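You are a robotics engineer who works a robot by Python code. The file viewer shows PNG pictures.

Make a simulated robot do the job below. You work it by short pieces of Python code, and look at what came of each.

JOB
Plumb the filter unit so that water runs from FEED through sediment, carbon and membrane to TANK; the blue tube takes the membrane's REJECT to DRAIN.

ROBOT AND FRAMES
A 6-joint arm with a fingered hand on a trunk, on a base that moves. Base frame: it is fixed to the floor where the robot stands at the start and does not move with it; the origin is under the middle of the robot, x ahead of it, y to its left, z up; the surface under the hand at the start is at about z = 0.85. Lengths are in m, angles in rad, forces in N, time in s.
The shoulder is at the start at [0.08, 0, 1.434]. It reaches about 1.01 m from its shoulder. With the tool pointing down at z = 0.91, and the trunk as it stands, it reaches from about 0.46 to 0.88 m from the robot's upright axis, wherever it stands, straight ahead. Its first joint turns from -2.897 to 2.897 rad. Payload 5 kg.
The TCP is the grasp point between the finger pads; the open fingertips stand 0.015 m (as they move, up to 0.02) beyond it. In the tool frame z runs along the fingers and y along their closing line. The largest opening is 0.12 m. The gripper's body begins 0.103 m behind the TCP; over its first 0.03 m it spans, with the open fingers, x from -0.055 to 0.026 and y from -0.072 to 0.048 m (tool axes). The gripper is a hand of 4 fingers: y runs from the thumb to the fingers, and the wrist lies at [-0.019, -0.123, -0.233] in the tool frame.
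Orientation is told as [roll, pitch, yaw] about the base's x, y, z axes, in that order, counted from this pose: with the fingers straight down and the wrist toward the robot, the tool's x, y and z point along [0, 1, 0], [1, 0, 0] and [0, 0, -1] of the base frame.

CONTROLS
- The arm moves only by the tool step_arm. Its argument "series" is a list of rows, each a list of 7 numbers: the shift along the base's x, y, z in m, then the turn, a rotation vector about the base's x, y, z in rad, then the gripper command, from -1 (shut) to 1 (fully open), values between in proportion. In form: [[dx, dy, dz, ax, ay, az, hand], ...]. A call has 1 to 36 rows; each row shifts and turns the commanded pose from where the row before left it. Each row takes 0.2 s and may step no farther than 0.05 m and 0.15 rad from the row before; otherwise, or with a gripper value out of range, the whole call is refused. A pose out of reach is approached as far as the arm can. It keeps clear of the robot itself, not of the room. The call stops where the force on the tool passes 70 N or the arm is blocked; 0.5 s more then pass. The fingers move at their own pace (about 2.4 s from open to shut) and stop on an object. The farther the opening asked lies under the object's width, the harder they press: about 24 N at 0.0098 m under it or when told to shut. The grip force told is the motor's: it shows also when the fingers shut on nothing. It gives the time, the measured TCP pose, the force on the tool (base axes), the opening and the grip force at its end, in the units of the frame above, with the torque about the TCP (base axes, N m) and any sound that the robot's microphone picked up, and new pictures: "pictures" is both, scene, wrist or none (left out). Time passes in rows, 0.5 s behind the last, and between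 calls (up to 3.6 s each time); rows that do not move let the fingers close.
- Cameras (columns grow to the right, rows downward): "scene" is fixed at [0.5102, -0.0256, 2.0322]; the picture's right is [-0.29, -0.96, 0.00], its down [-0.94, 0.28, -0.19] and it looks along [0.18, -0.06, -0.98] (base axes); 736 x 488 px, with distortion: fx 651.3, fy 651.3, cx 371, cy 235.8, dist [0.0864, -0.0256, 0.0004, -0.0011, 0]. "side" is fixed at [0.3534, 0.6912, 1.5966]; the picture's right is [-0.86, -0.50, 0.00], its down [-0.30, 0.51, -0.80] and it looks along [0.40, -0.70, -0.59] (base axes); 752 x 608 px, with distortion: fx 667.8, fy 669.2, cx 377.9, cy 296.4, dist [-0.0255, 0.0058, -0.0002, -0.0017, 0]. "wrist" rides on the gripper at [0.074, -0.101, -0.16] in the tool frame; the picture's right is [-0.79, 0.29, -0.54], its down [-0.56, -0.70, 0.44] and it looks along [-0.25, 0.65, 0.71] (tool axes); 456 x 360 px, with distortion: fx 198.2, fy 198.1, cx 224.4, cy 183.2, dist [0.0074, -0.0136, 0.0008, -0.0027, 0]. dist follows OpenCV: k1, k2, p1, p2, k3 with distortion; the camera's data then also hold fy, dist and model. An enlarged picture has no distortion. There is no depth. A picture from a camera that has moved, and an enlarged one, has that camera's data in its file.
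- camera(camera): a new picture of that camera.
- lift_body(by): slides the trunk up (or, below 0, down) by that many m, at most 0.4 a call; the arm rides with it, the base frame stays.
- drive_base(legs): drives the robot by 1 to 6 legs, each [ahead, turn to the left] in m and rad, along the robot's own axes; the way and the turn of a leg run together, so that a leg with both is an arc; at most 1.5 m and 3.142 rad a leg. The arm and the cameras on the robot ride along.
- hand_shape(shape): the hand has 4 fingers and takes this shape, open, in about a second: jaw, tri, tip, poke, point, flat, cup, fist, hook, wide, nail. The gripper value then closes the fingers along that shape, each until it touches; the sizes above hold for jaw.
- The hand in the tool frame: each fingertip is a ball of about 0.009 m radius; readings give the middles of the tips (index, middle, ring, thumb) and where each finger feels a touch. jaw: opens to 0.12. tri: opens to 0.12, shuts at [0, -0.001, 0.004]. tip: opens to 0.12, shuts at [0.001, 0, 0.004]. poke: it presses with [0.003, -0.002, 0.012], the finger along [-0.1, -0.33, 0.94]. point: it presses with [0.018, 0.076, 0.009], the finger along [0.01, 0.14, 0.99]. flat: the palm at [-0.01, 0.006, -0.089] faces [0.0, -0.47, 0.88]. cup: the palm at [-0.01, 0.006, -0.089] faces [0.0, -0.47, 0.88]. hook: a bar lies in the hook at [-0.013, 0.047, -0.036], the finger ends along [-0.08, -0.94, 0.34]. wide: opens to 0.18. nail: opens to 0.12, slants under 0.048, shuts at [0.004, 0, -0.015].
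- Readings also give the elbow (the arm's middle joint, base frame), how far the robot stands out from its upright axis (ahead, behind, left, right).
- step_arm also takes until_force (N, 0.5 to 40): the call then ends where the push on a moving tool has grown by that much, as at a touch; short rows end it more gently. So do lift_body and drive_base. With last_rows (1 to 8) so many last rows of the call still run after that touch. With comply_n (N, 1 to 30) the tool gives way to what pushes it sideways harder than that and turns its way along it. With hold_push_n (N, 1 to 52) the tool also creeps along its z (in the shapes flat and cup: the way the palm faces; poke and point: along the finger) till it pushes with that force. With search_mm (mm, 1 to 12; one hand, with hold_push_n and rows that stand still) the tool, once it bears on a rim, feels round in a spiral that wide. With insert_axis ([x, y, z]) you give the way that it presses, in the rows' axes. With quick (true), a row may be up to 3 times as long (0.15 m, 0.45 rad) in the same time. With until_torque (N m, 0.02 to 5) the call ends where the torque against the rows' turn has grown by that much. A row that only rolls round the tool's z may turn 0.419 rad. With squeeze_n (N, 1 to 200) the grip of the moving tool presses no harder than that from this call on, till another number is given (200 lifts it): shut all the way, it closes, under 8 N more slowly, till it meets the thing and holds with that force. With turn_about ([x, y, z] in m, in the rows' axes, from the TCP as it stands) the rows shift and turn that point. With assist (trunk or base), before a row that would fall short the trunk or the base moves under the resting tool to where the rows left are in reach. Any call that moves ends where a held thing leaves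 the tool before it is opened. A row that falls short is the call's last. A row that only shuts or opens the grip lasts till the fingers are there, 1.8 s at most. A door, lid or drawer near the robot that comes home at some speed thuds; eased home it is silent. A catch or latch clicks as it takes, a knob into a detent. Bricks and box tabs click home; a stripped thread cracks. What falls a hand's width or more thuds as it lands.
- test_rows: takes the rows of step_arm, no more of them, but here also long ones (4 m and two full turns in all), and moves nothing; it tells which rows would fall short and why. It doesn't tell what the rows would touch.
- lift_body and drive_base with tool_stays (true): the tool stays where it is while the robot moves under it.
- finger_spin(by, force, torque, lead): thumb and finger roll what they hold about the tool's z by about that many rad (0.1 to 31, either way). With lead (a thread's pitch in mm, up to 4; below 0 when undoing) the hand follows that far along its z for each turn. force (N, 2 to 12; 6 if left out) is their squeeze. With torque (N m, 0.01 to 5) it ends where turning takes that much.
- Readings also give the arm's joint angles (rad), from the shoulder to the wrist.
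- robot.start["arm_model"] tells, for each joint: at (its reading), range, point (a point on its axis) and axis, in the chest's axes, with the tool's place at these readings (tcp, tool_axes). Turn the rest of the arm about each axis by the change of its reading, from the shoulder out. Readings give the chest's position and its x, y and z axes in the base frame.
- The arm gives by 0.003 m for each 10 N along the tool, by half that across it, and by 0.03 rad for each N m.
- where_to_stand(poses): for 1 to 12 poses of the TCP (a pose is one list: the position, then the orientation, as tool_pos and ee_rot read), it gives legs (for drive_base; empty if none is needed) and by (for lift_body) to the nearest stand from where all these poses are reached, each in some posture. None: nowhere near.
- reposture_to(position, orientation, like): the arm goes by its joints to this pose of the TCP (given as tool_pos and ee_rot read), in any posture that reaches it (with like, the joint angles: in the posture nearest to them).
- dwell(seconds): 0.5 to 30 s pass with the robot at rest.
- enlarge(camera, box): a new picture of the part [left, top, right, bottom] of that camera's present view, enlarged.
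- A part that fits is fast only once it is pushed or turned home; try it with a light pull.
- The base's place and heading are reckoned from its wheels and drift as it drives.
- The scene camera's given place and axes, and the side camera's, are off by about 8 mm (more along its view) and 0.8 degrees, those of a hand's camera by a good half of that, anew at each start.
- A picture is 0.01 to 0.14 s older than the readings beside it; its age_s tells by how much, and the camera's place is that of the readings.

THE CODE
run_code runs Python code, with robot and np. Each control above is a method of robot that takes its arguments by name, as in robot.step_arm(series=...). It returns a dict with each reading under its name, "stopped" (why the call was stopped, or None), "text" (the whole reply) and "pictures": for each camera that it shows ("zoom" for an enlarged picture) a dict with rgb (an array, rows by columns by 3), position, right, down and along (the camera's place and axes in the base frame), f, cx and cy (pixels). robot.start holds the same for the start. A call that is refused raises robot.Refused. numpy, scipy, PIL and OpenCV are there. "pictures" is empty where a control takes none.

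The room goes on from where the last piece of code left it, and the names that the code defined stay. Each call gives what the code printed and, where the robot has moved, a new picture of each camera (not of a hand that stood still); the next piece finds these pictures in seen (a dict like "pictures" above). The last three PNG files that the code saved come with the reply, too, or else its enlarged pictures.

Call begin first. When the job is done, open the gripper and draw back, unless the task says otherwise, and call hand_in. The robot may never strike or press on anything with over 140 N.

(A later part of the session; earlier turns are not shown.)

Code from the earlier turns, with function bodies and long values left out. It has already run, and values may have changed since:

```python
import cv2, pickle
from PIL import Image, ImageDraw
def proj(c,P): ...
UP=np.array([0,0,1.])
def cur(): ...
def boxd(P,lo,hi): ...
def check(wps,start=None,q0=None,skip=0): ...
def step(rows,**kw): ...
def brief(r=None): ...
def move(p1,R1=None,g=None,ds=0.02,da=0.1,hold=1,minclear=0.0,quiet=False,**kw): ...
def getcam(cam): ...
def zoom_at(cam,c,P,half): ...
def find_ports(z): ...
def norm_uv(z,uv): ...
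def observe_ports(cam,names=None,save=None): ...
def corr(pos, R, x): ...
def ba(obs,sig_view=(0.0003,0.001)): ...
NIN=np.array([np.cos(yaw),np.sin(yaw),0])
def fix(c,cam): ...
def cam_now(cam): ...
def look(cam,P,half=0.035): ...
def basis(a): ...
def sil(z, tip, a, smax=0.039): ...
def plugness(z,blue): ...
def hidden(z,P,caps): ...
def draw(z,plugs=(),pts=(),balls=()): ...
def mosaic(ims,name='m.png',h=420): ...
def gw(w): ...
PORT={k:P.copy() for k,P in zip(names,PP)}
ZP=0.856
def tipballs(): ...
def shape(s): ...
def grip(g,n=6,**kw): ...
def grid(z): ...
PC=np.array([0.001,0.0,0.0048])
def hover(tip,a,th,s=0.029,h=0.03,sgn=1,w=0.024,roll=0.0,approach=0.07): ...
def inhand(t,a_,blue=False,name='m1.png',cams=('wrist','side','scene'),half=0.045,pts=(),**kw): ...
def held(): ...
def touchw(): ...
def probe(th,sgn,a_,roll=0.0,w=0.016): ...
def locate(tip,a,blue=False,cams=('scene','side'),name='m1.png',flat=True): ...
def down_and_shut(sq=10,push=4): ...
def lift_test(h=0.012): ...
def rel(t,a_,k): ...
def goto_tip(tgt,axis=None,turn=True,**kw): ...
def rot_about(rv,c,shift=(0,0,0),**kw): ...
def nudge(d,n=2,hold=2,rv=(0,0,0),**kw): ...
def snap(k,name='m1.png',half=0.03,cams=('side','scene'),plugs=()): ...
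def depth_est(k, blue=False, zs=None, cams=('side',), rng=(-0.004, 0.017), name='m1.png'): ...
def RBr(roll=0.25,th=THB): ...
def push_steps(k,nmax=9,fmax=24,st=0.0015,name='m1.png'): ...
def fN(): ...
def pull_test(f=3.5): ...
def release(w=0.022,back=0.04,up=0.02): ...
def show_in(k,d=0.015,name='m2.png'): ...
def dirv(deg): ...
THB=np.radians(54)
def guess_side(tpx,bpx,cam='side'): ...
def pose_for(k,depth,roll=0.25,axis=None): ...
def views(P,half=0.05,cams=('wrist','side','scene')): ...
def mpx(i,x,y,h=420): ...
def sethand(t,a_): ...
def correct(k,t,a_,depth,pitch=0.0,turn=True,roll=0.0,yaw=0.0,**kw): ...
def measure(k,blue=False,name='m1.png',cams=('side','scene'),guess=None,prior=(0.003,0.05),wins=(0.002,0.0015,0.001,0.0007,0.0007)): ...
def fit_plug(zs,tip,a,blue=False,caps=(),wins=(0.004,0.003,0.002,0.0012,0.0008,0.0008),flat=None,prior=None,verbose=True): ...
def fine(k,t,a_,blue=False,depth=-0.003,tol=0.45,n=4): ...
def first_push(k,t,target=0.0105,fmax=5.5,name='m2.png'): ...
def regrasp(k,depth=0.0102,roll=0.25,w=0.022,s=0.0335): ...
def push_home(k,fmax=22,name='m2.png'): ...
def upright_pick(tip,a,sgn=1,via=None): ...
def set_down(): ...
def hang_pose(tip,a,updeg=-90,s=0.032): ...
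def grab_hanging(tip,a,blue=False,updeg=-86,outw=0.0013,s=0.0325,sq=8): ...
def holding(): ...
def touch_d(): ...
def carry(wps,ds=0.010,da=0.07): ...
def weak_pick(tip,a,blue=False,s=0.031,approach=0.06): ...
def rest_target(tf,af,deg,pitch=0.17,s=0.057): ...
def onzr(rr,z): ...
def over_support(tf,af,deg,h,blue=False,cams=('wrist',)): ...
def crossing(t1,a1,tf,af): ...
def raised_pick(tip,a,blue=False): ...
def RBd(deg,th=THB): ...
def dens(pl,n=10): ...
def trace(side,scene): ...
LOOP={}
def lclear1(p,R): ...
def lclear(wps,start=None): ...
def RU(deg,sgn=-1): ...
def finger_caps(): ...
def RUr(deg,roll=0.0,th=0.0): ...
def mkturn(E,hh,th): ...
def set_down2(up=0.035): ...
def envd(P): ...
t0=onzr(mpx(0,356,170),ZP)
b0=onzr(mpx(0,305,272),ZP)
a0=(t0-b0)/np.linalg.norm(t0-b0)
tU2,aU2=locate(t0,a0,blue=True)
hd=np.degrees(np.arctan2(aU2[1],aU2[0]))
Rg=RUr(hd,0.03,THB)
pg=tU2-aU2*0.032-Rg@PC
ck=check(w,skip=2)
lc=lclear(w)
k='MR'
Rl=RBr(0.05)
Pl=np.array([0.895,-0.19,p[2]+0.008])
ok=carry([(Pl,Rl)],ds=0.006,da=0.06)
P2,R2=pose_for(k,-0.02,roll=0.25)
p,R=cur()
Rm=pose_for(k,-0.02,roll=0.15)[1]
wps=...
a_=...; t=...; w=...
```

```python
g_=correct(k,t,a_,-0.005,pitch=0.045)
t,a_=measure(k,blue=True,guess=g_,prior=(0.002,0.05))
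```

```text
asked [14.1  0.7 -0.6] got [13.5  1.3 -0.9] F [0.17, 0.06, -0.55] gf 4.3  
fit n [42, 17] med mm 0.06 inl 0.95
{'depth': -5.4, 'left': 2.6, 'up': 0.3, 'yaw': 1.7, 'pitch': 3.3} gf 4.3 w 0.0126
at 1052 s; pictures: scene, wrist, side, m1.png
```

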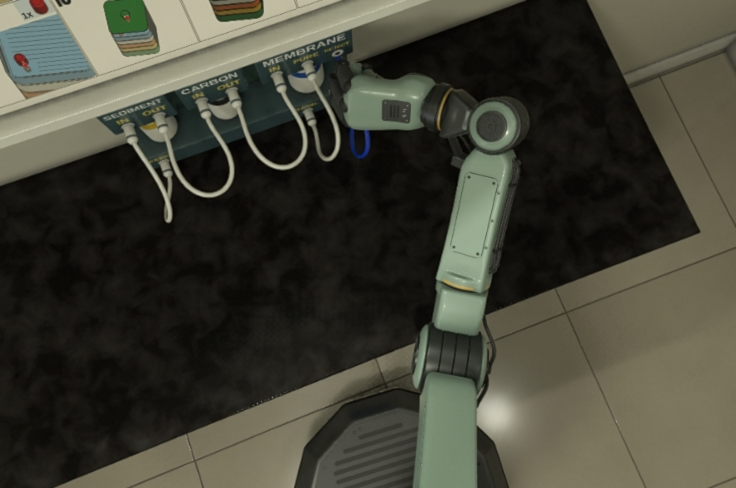

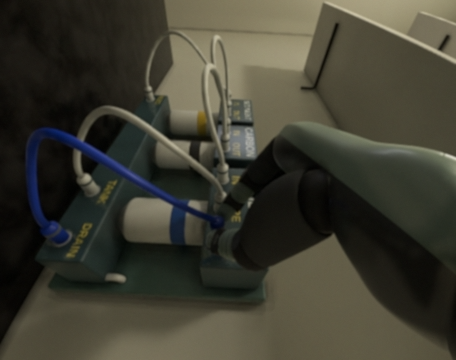

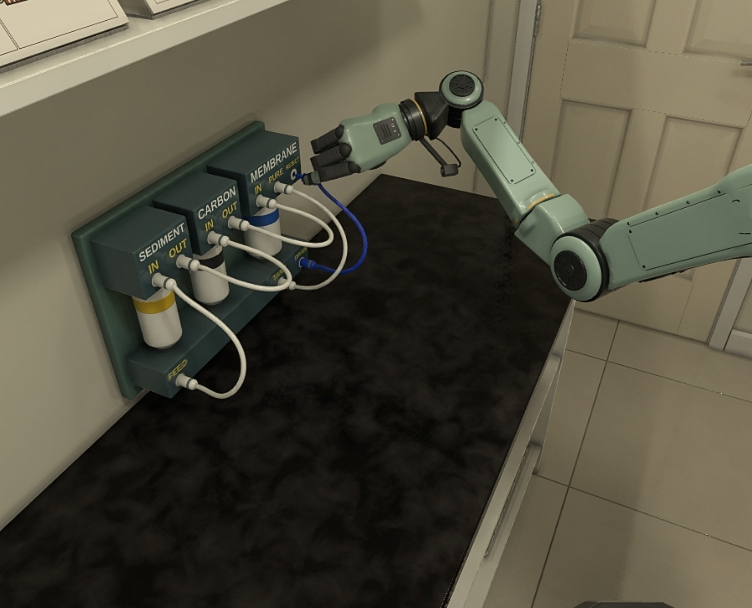

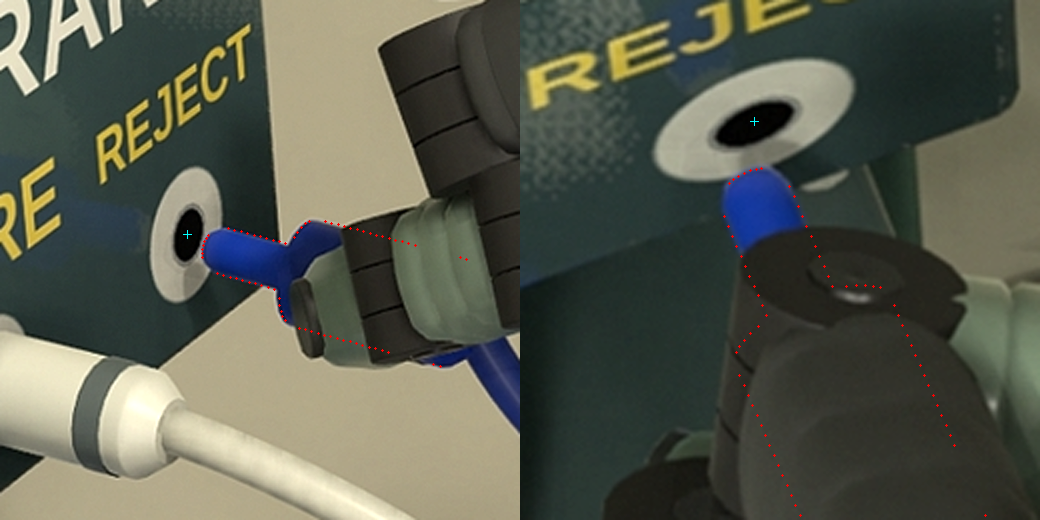

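```python
ok,t,a_=fine(k,t,a_,blue=True);print(ok)
```

```text
asked [ 2.4 -2.6 -0.3] got [ 2.4 -2.9  1.3] F [0.27, -0.07, 0.05] gf 4.4  
fit n [40, 17] med mm 0.06 inl 0.98
{'depth': -3.2, 'left': -0.5, 'up': 0.5, 'yaw': 1.7, 'pitch': 3.3} gf 4.4 w 0.0126
asked [ 0.2  0.5 -0.5] got [-0.1  0.1 -0.2] F [0.12, -0.14, -0.75] gf 4.3  
fit n [39, 17] med mm 0.07 inl 1.0
{'depth': -3.1, 'left': -0.8, 'up': 0.4, 'yaw': 1.2, 'pitch': 3.5} gf 4.3 w 0.0117
asked [ 0.1  0.8 -0.4] got [-0.5  1.8 -1.9] F [0.54, 0.42, -0.18] gf 4.9  
fit n [42, 17] med mm 0.06 inl 0.95
{'depth': -2.6, 'left': -0.1, 'up': 0.1, 'yaw': 0.8, 'pitch': 3.6} gf 4.9 w 0.0117
True
at 1055 s; pictures: scene, wrist, side, m1.png
```

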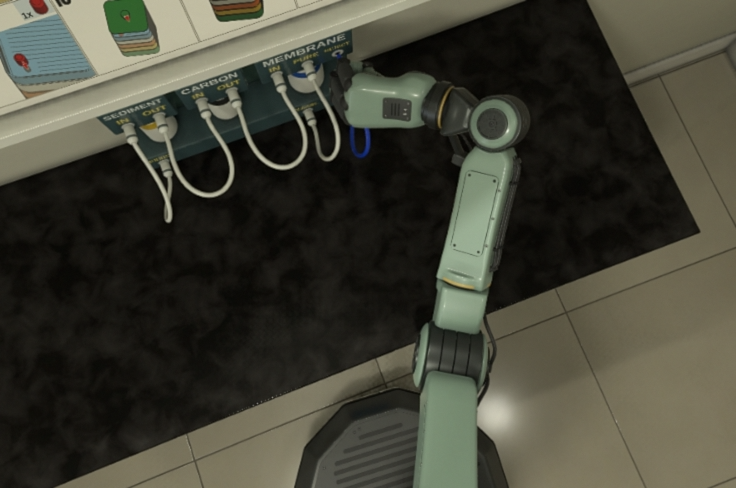

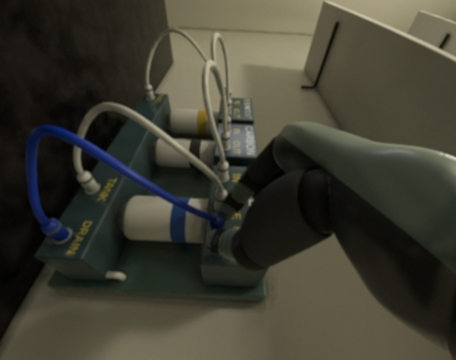

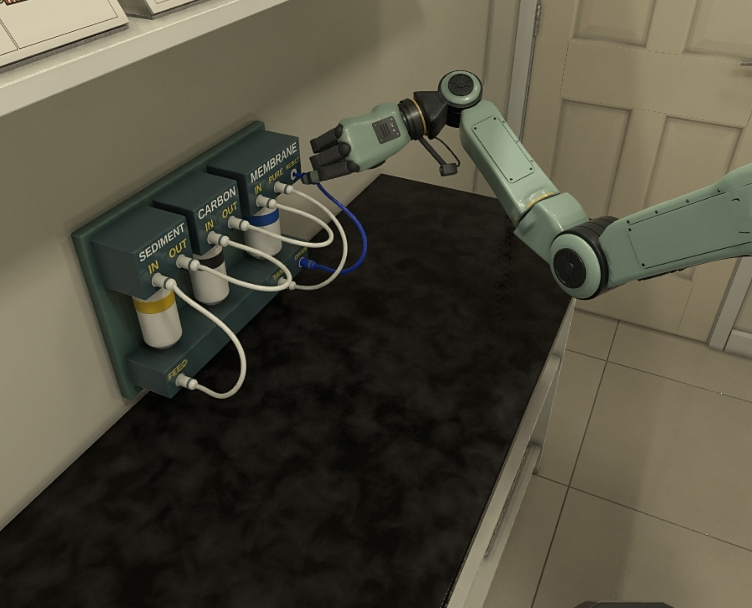

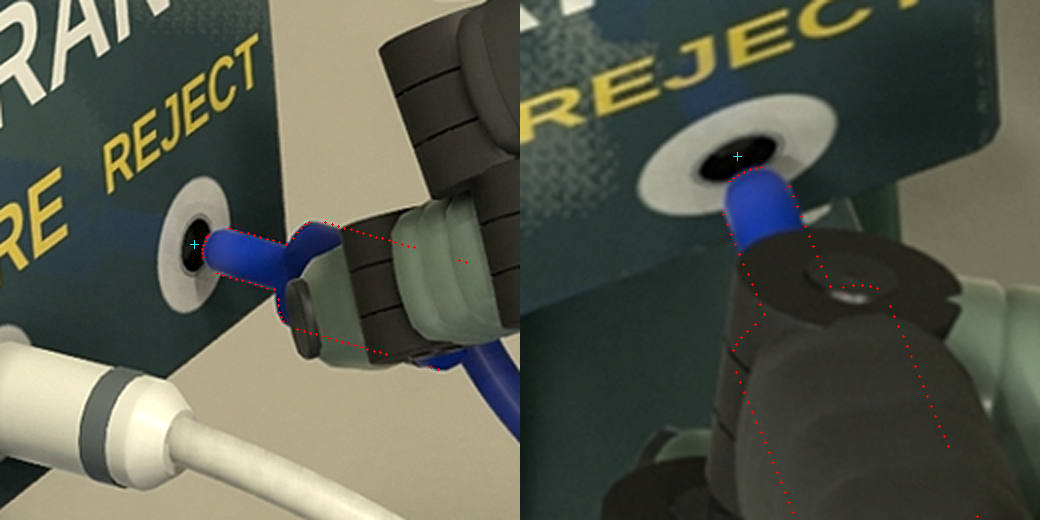

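```python
est=first_push(k,t,fmax=6.0,target=0.0095);print(est,holding())
```

```text
asked [2. 0. 0.] got [ 3.3 -1.   0.3] F [0.06, 0.17, -0.08] gf 5.1  
    est depth -0.6 [[0.0028, 0.006, 0.0044], None, None, [0.0015, -0.0084, 0.0056]] 
asked [2. 0. 0.] got [ 1.8  1.7 -0.8] F [0.19, 0.0, 0.32] gf 4.7  
    est depth 1.4 [[0.003, 0.0062, 0.006], None, None, [0.0019, -0.0083, 0.0045]] 
asked [2. 0. 0.] got [ 1.2 -1.6 -0.7] F [-0.98, -0.42, -0.32] gf 4.5  
    est depth 2.8 [[0.003, 0.0063, 0.0059], None, None, [0.002, -0.0083, 0.0061]] 
asked [2. 0. 0.] got [2.1 1.5 1.4] F [-2.31, -0.11, -0.24] gf 6.5  
    est depth 4.1 [[0.0031, 0.0066, 0.0051], None, None, [0.0025, -0.0079, 0.005]] 
asked [2. 0. 0.] got [1.4 0.5 0.9] F [-3.45, -0.32, -0.06] gf 9.8  
    est depth 5.5 [[0.0035, 0.006, 0.0053], None, None, [0.0033, -0.0082, 0.0049]] 
asked [2. 0. 0.] got [-0.4 -0.8 -2.6] F [-5.61, -0.42, 0.33] gf 10.5  
    est depth 6.3 [[0.0037, 0.0063, 0.005], None, None, [0.0028, -0.0084, 0.0055]] 
asked [2. 0. 0.] got [ 2.6 -0.9  1.5] F [-4.85, -0.06, 0.53] gf 9.7  
    est depth 8.7 [[0.0026, 0.0059, 0.0056], None, None, [0.0023, -0.008, 0.0056]] 
asked [2. 0. 0.] got [ 1.6 -0.   0.9] F [-6.59, -1.48, 0.35] gf 10.3  
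    est depth 9.7 [[0.0026, 0.0063, 0.0046], None, None, [0.0032, -0.0073, 0.0052]] 
0.009672330582473129 True
at 1063 s; pictures: scene, wrist, side, m2.png
```

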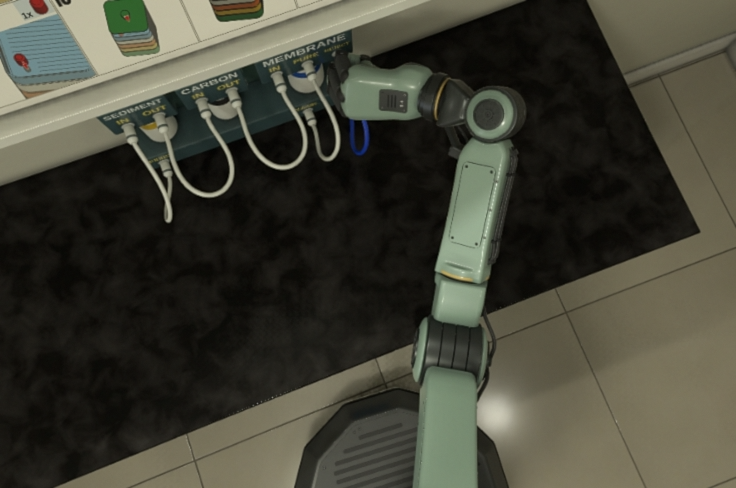

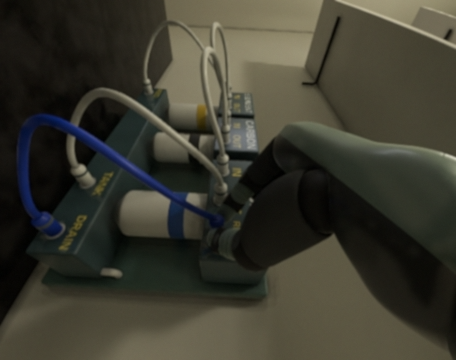

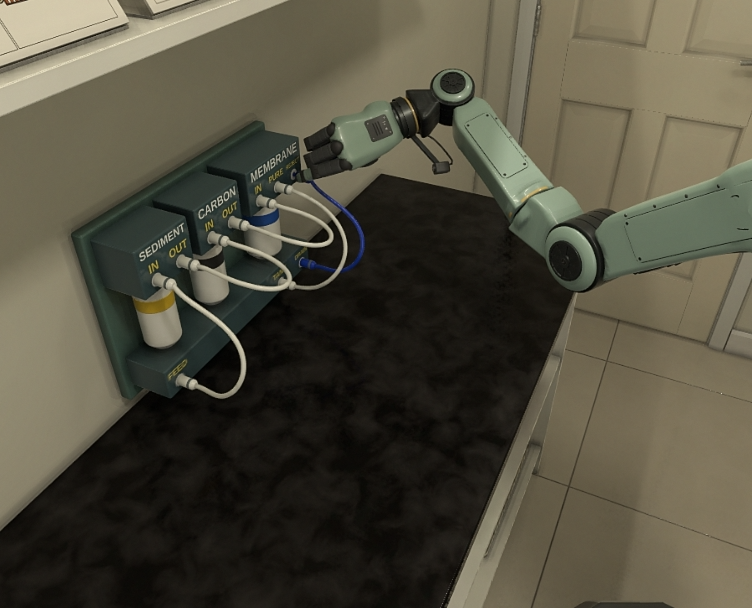

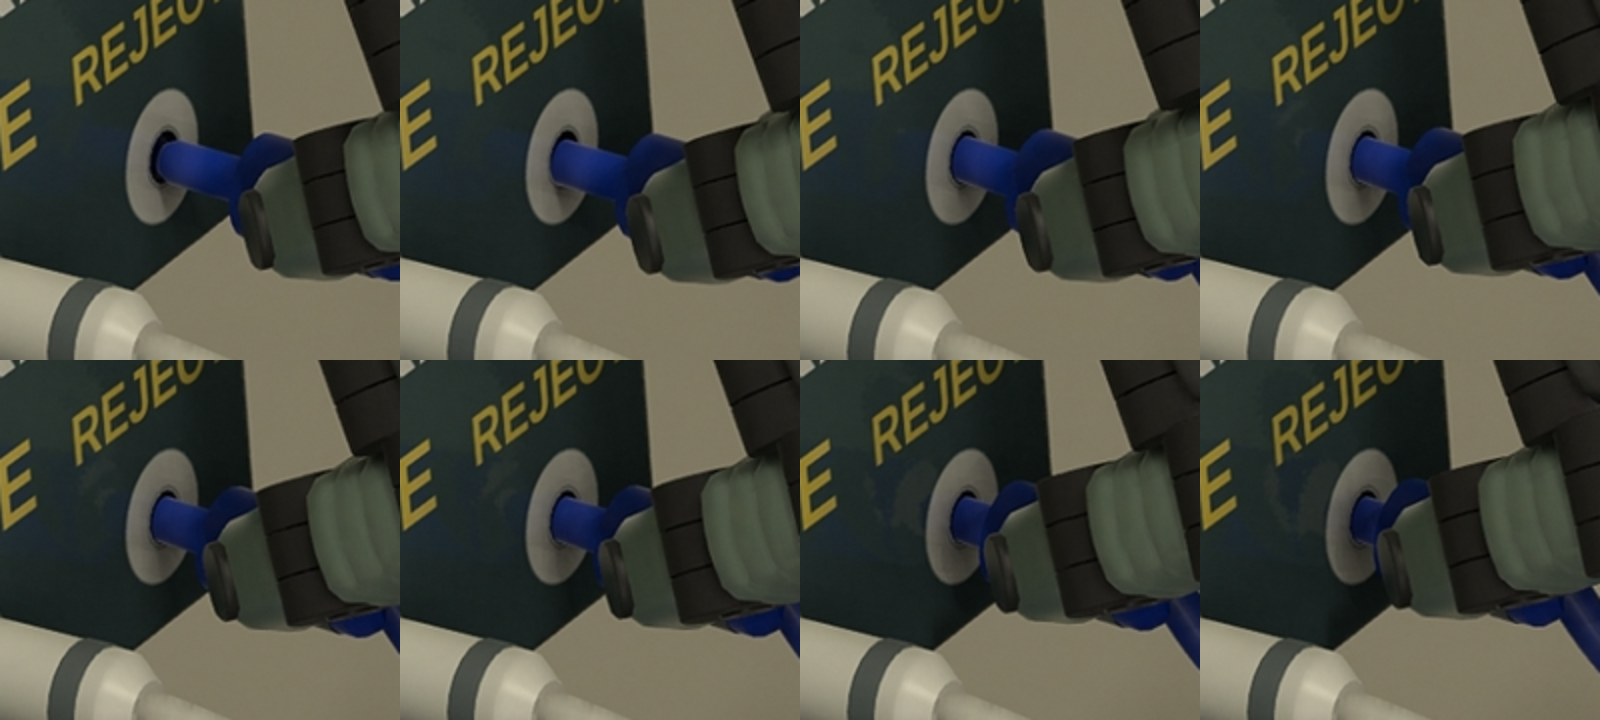

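```python
r=regrasp(k,depth=0.0095);print(holding() and touch_d())
```

```text
asked [-3.4  0.  -0. ] got [-0.5  0.7  0.3] F [-1.8, -0.3, 1.1] gf 6.8  
err mm [-0.3 -0.8  0.5] deg [-0.09 -0.33 -0.07] | t 1066.8 pos [0.9526, -0.1078, 1.1024] rot [-0.896, -0.248, 1.652] F [0.28, 0.25, 0.04] T [0.01, -0.01, 0.0] w 0.0239 gf 0.0 stop None {}
t 1069.2 pos [0.953, -0.1081, 1.1023] rot [-0.896, -0.248, 1.651] F [0.45, -0.48, -0.09] T [-0.01, 0.0, -0.02] w 0.0118 gf 24.3 stop None {'touch': [[0.0021, 0.0074, 0.0033], None, None, [0.0014, -0.0075, 0.0032]]}
3.3
at 1069 s; pictures: scene, wrist, side, m1.png
```

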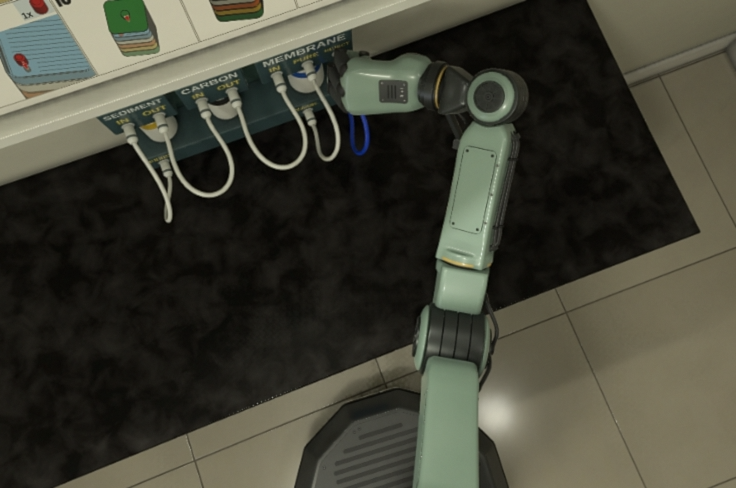

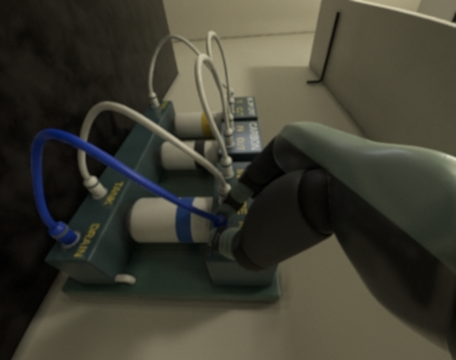

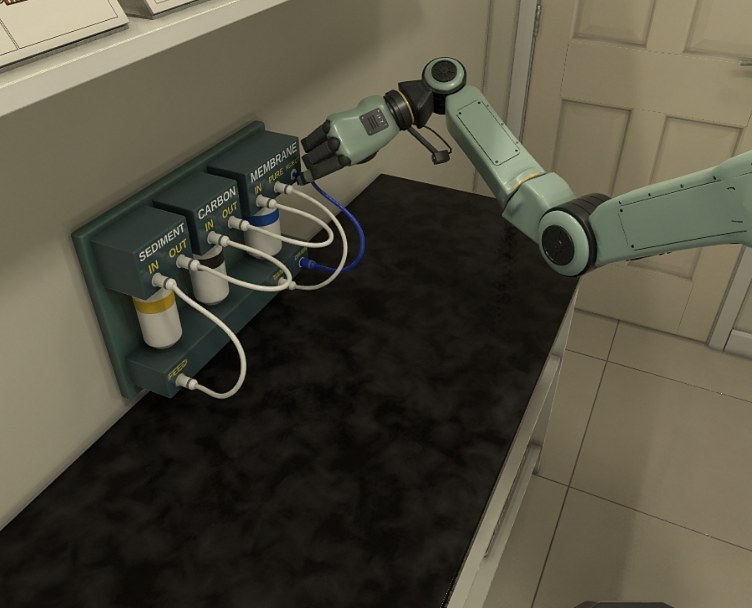

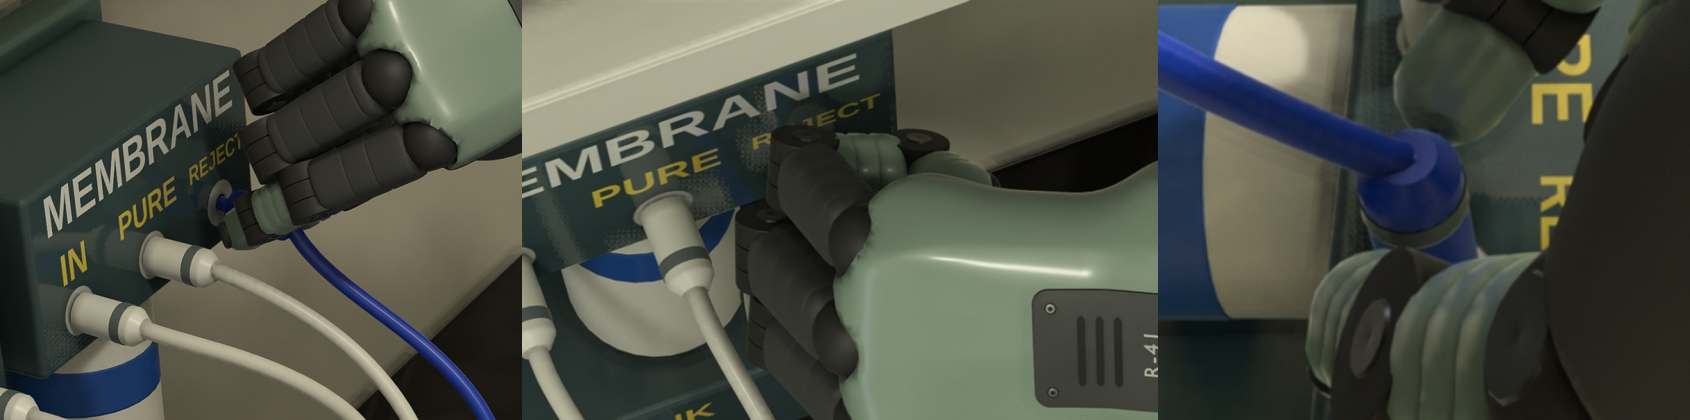

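```python
h=push_home(k);print(h)
if h=='snap': pull_test()
```

```text
asked [4. 0. 0.] got [0.8 1.  0.2] F [-6.09, -1.86, -0.04] gf 24.1  
    [[0.0016, 0.0072, 0.0042], None, None, [0.0019, -0.0083, 0.0033]] 0.0118 
asked [4. 0. 0.] got [ 2.3 -0.2 -0.2] F [-10.15, -1.69, 0.13] gf 24.5  
    [[0.0023, 0.0072, 0.0037], None, None, [0.0023, -0.0082, 0.0034]] 0.0119 
asked [ 1.5 -0.   0. ] got [-0.2  0.5  1.7] F [-12.11, -1.9, -0.15] gf 24.3  
    [[0.0033, 0.0068, 0.0041], None, None, [0.0032, -0.0081, 0.0029]] 0.0119 
asked [ 1.5 -0.   0. ] got [ 0.5 -0.1 -0.1] F [-13.82, -1.81, 0.24] gf 24.1  
    [[0.0028, 0.0064, 0.0043], None, None, [0.0029, -0.0073, 0.0029]] 0.0123 
asked [ 1.5 -0.   0. ] got [ 2.6  0.3 -0.8] F [-11.98, -1.66, 1.18] gf 23.9  
    [[0.0034, 0.0071, 0.0039], None, None, [0.0037, -0.0083, 0.003]] 0.0123 
asked [ 1.5 -0.   0. ] got [0.1 0.2 0.1] F [-11.4, -1.75, 1.2] gf 23.5  
    [[0.0032, 0.0071, 0.0039], None, None, [0.0022, -0.0084, 0.0024]] 0.0123 snap
snap
asked [-4. -0. -0.] got [-0.4 -0.1 -0.1] F [-5.0, -1.09, 0.19] gf 24.1  
asked [-4. -0. -0.] got [ 1.3 -0.8 -0.3] F [3.22, -1.32, 1.15] gf 24.3  
asked [-0.8  0.  -0. ] got [-0.2  0.   0. ] F [3.99, -0.89, 1.35] gf 24.3  
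pull 3.9 None
asked [ 2.2 -0.   0. ] got [ 0.4 -0.   0.2] F [0.21, -1.86, 0.48] gf 24.2
at 1080 s; pictures: scene, wrist, side, m2.png
```

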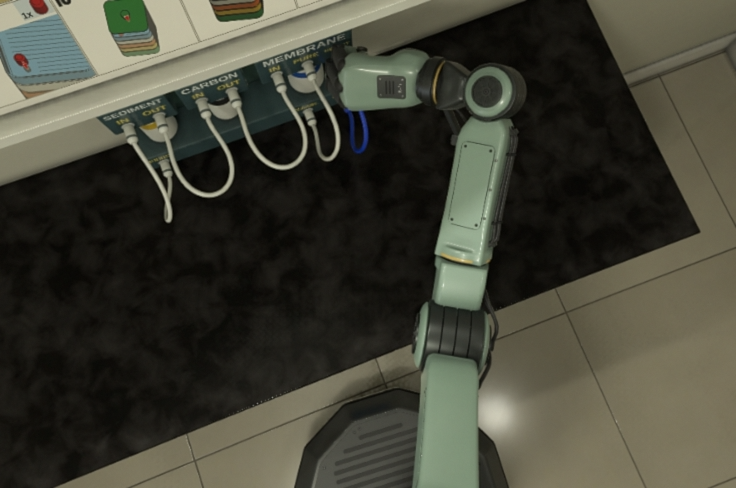

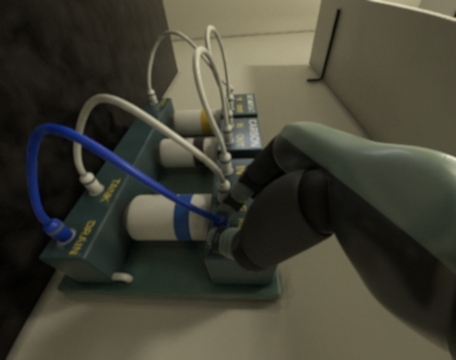

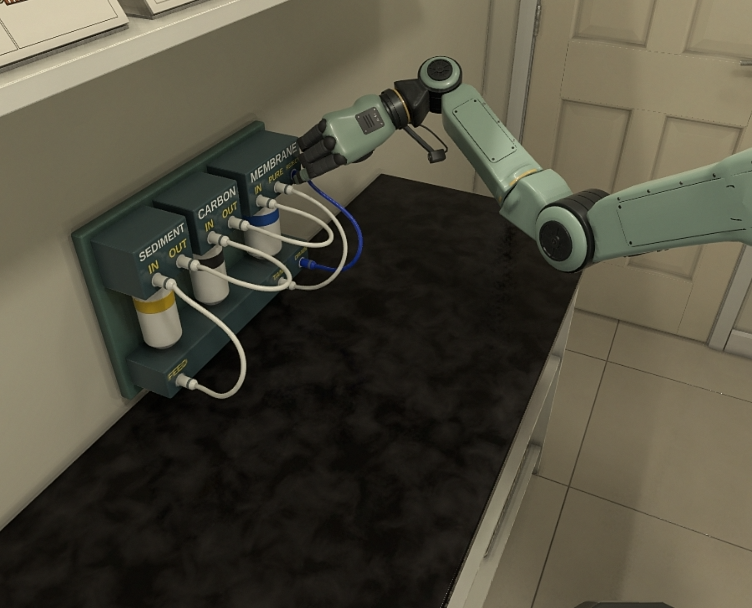

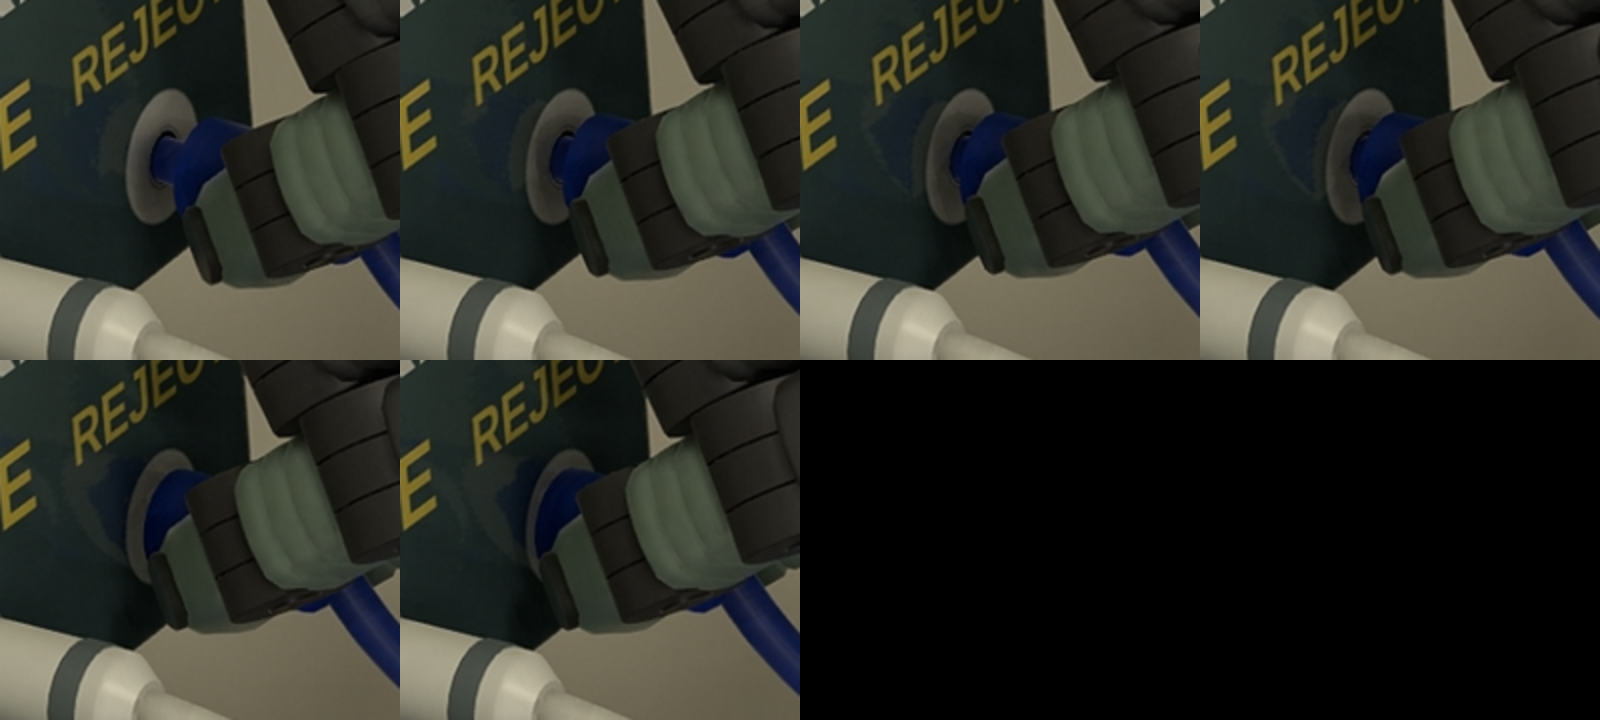

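```python
release(w=0.021,back=0.03,up=0.03)
p,R=cur();wps=[(p+np.array([-0.08,-0.10,0]),R),(np.array([0.72,-0.28,1.10]),R)];print(check(wps),lclear(wps))
move(*wps[0],quiet=True);move(*wps[1],g=1.0,hold=6);r=robot.dwell(seconds=5);print(r.get('heard'),r['width'])
for cam,nm in (('side','m1.png'),('scene','m2.png')):
    ims=[]
    for kk in ('FEED','SI','SO','CI','CO','MI','MP','TANK','MR','DRAIN'):
        z=look(cam,PORT[kk]-NIN*0.012,0.02);im=np.ascontiguousarray(draw(z,[(PORT[kk]+NIN*0.015,NIN)]));q=proj(z,PORT[kk]-NIN*0.015).round().astype(int);hh=130 if cam=='side' else 110;H,W=im.shape[:2]
        x0=int(np.clip(q[0]-hh,0,W-2*hh));y0=int(np.clip(q[1]-hh,0,H-2*hh));c_=cv2.resize(im[y0:y0+2*hh,x0:x0+2*hh],(390,390),interpolation=cv2.INTER_CUBIC)
        cv2.putText(c_,kk,(8,380),0,0.8,(0,255,255),2);ims.append(c_)
    Image.fromarray(np.vstack([np.hstack(ims[:5]),np.hstack(ims[5:])])).save(nm)
z=robot.enlarge(camera='side',box=[90,130,390,420])['pictures']['zoom'];Image.fromarray(z['rgb']).save('m3.png')
```

```text
t 1083.7 pos [0.9361, -0.1127, 1.1506] rot [-0.896, -0.25, 1.65] F [0.02, 0.13, 0.07] T [0.01, 0.01, -0.03] w 0.0194 gf 0.1 stop None {}
{'ok': True, 'margin': 0.02, 'clear': (0.0439, 'h0/unit'), 'q': array([ 0.92,  0.62,  0.  ,  1.57,  1.44, -1.99, -1.96])} (0.058, 'h0/D')
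err mm [-1.3 -1.8 -0.5] deg [ 0.09  0.34 -0.03] | t 1088.7 pos [0.7187, -0.2818, 1.0995] rot [-0.89, -0.252, 1.648] F [0.03, 0.07, 0.09] T [-0.02, -0.01, 0.02] w 0.1102 gf 0.1 stop None {}
None 0.1102
at 1107 s; pictures: scene, wrist, side, m1.png, m2.png, m3.png
```

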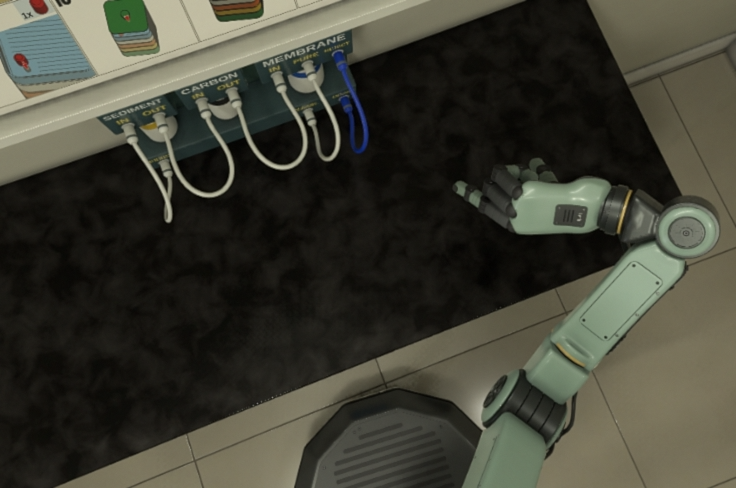

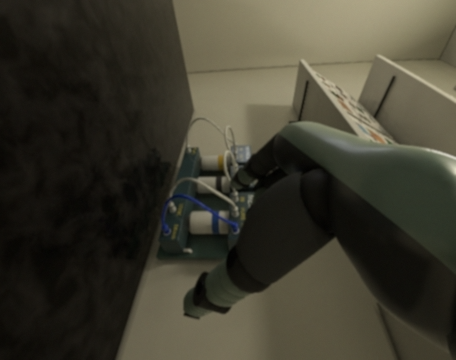

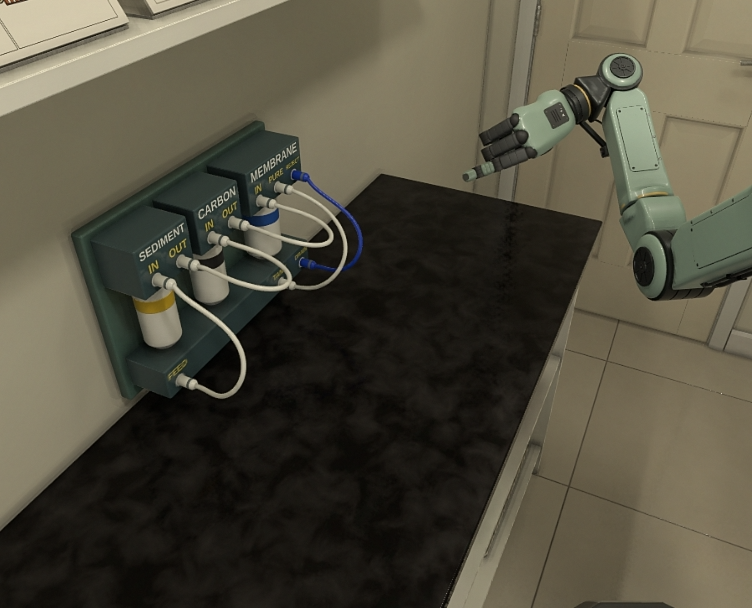

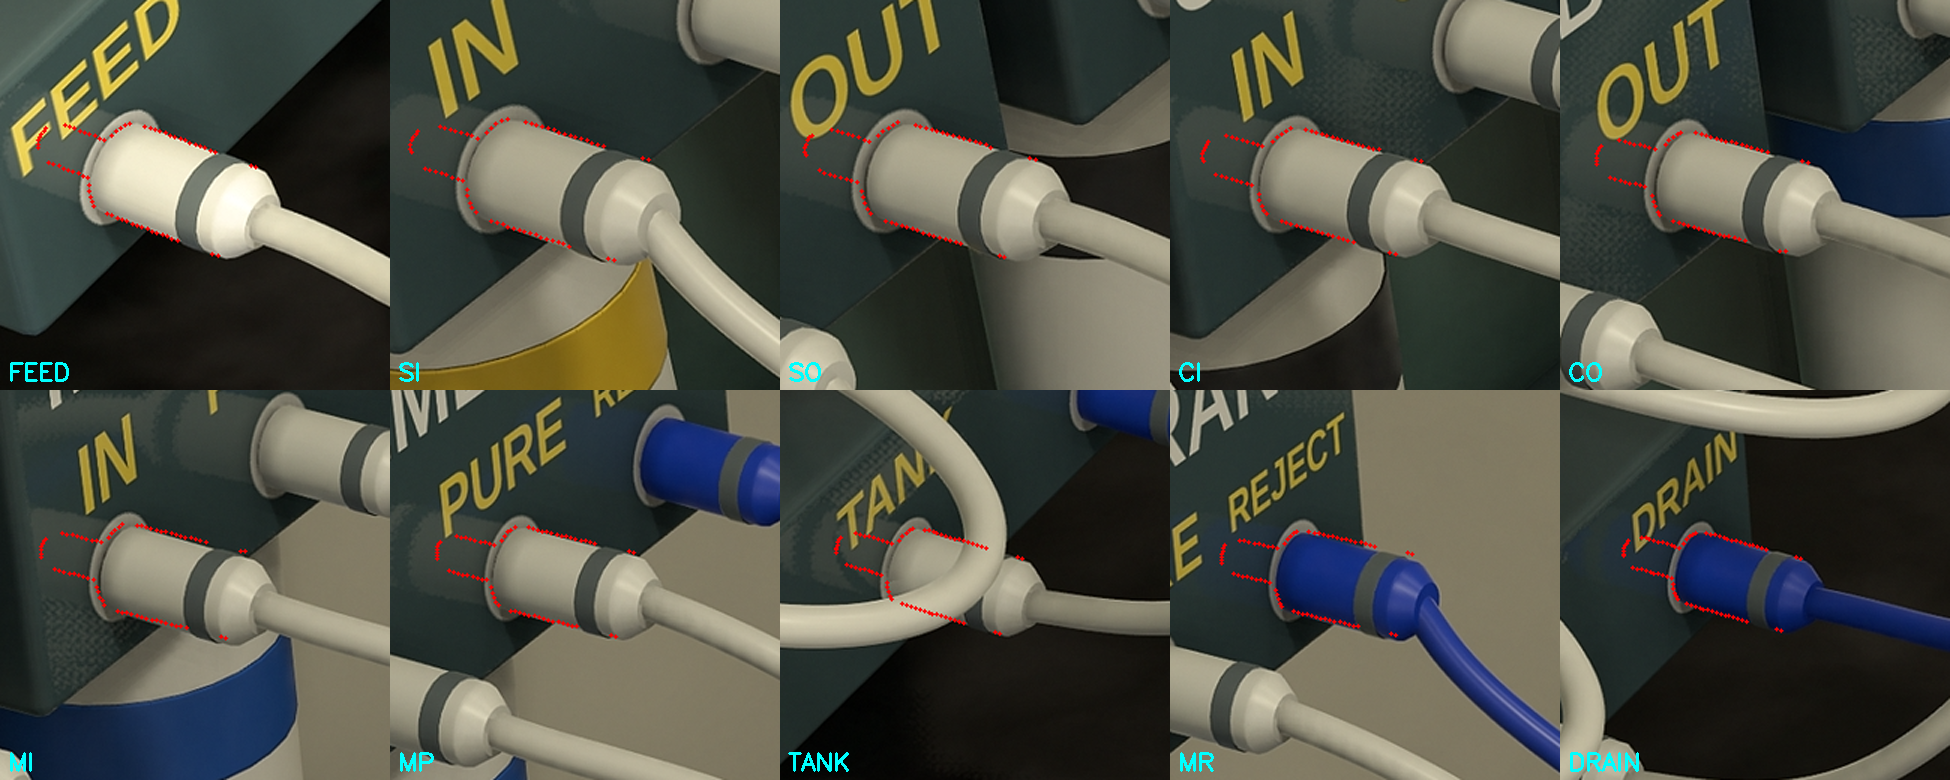

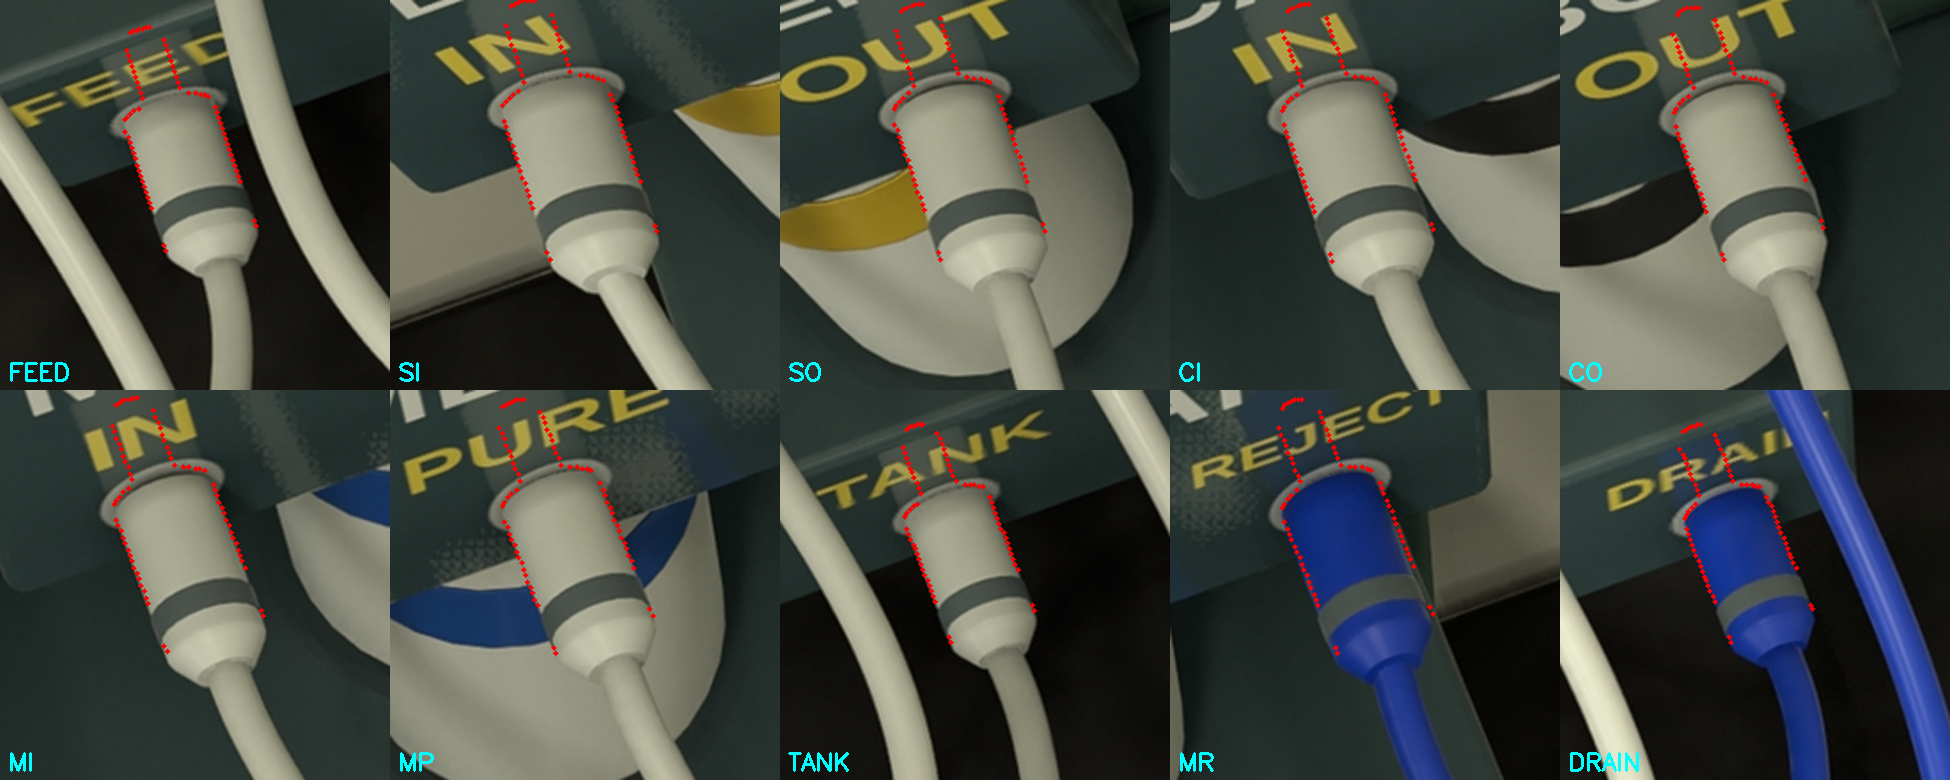

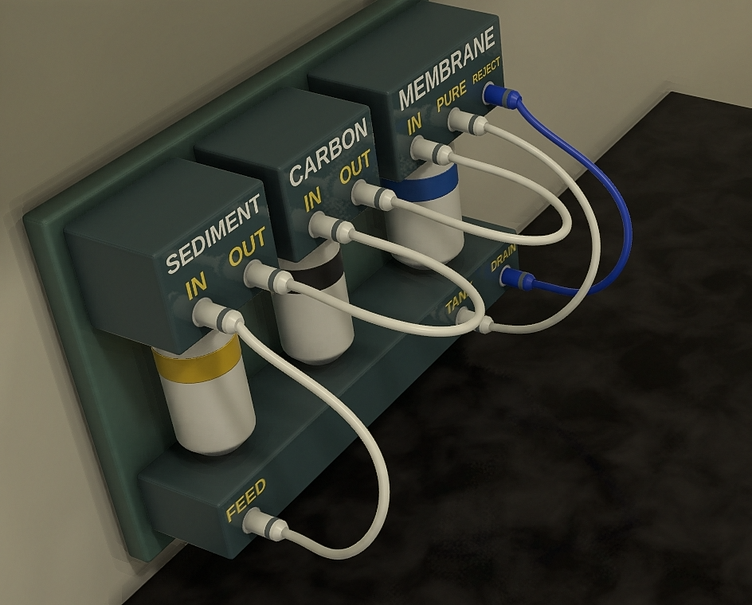

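Request:
hand_in()

```text
Handed in.
```

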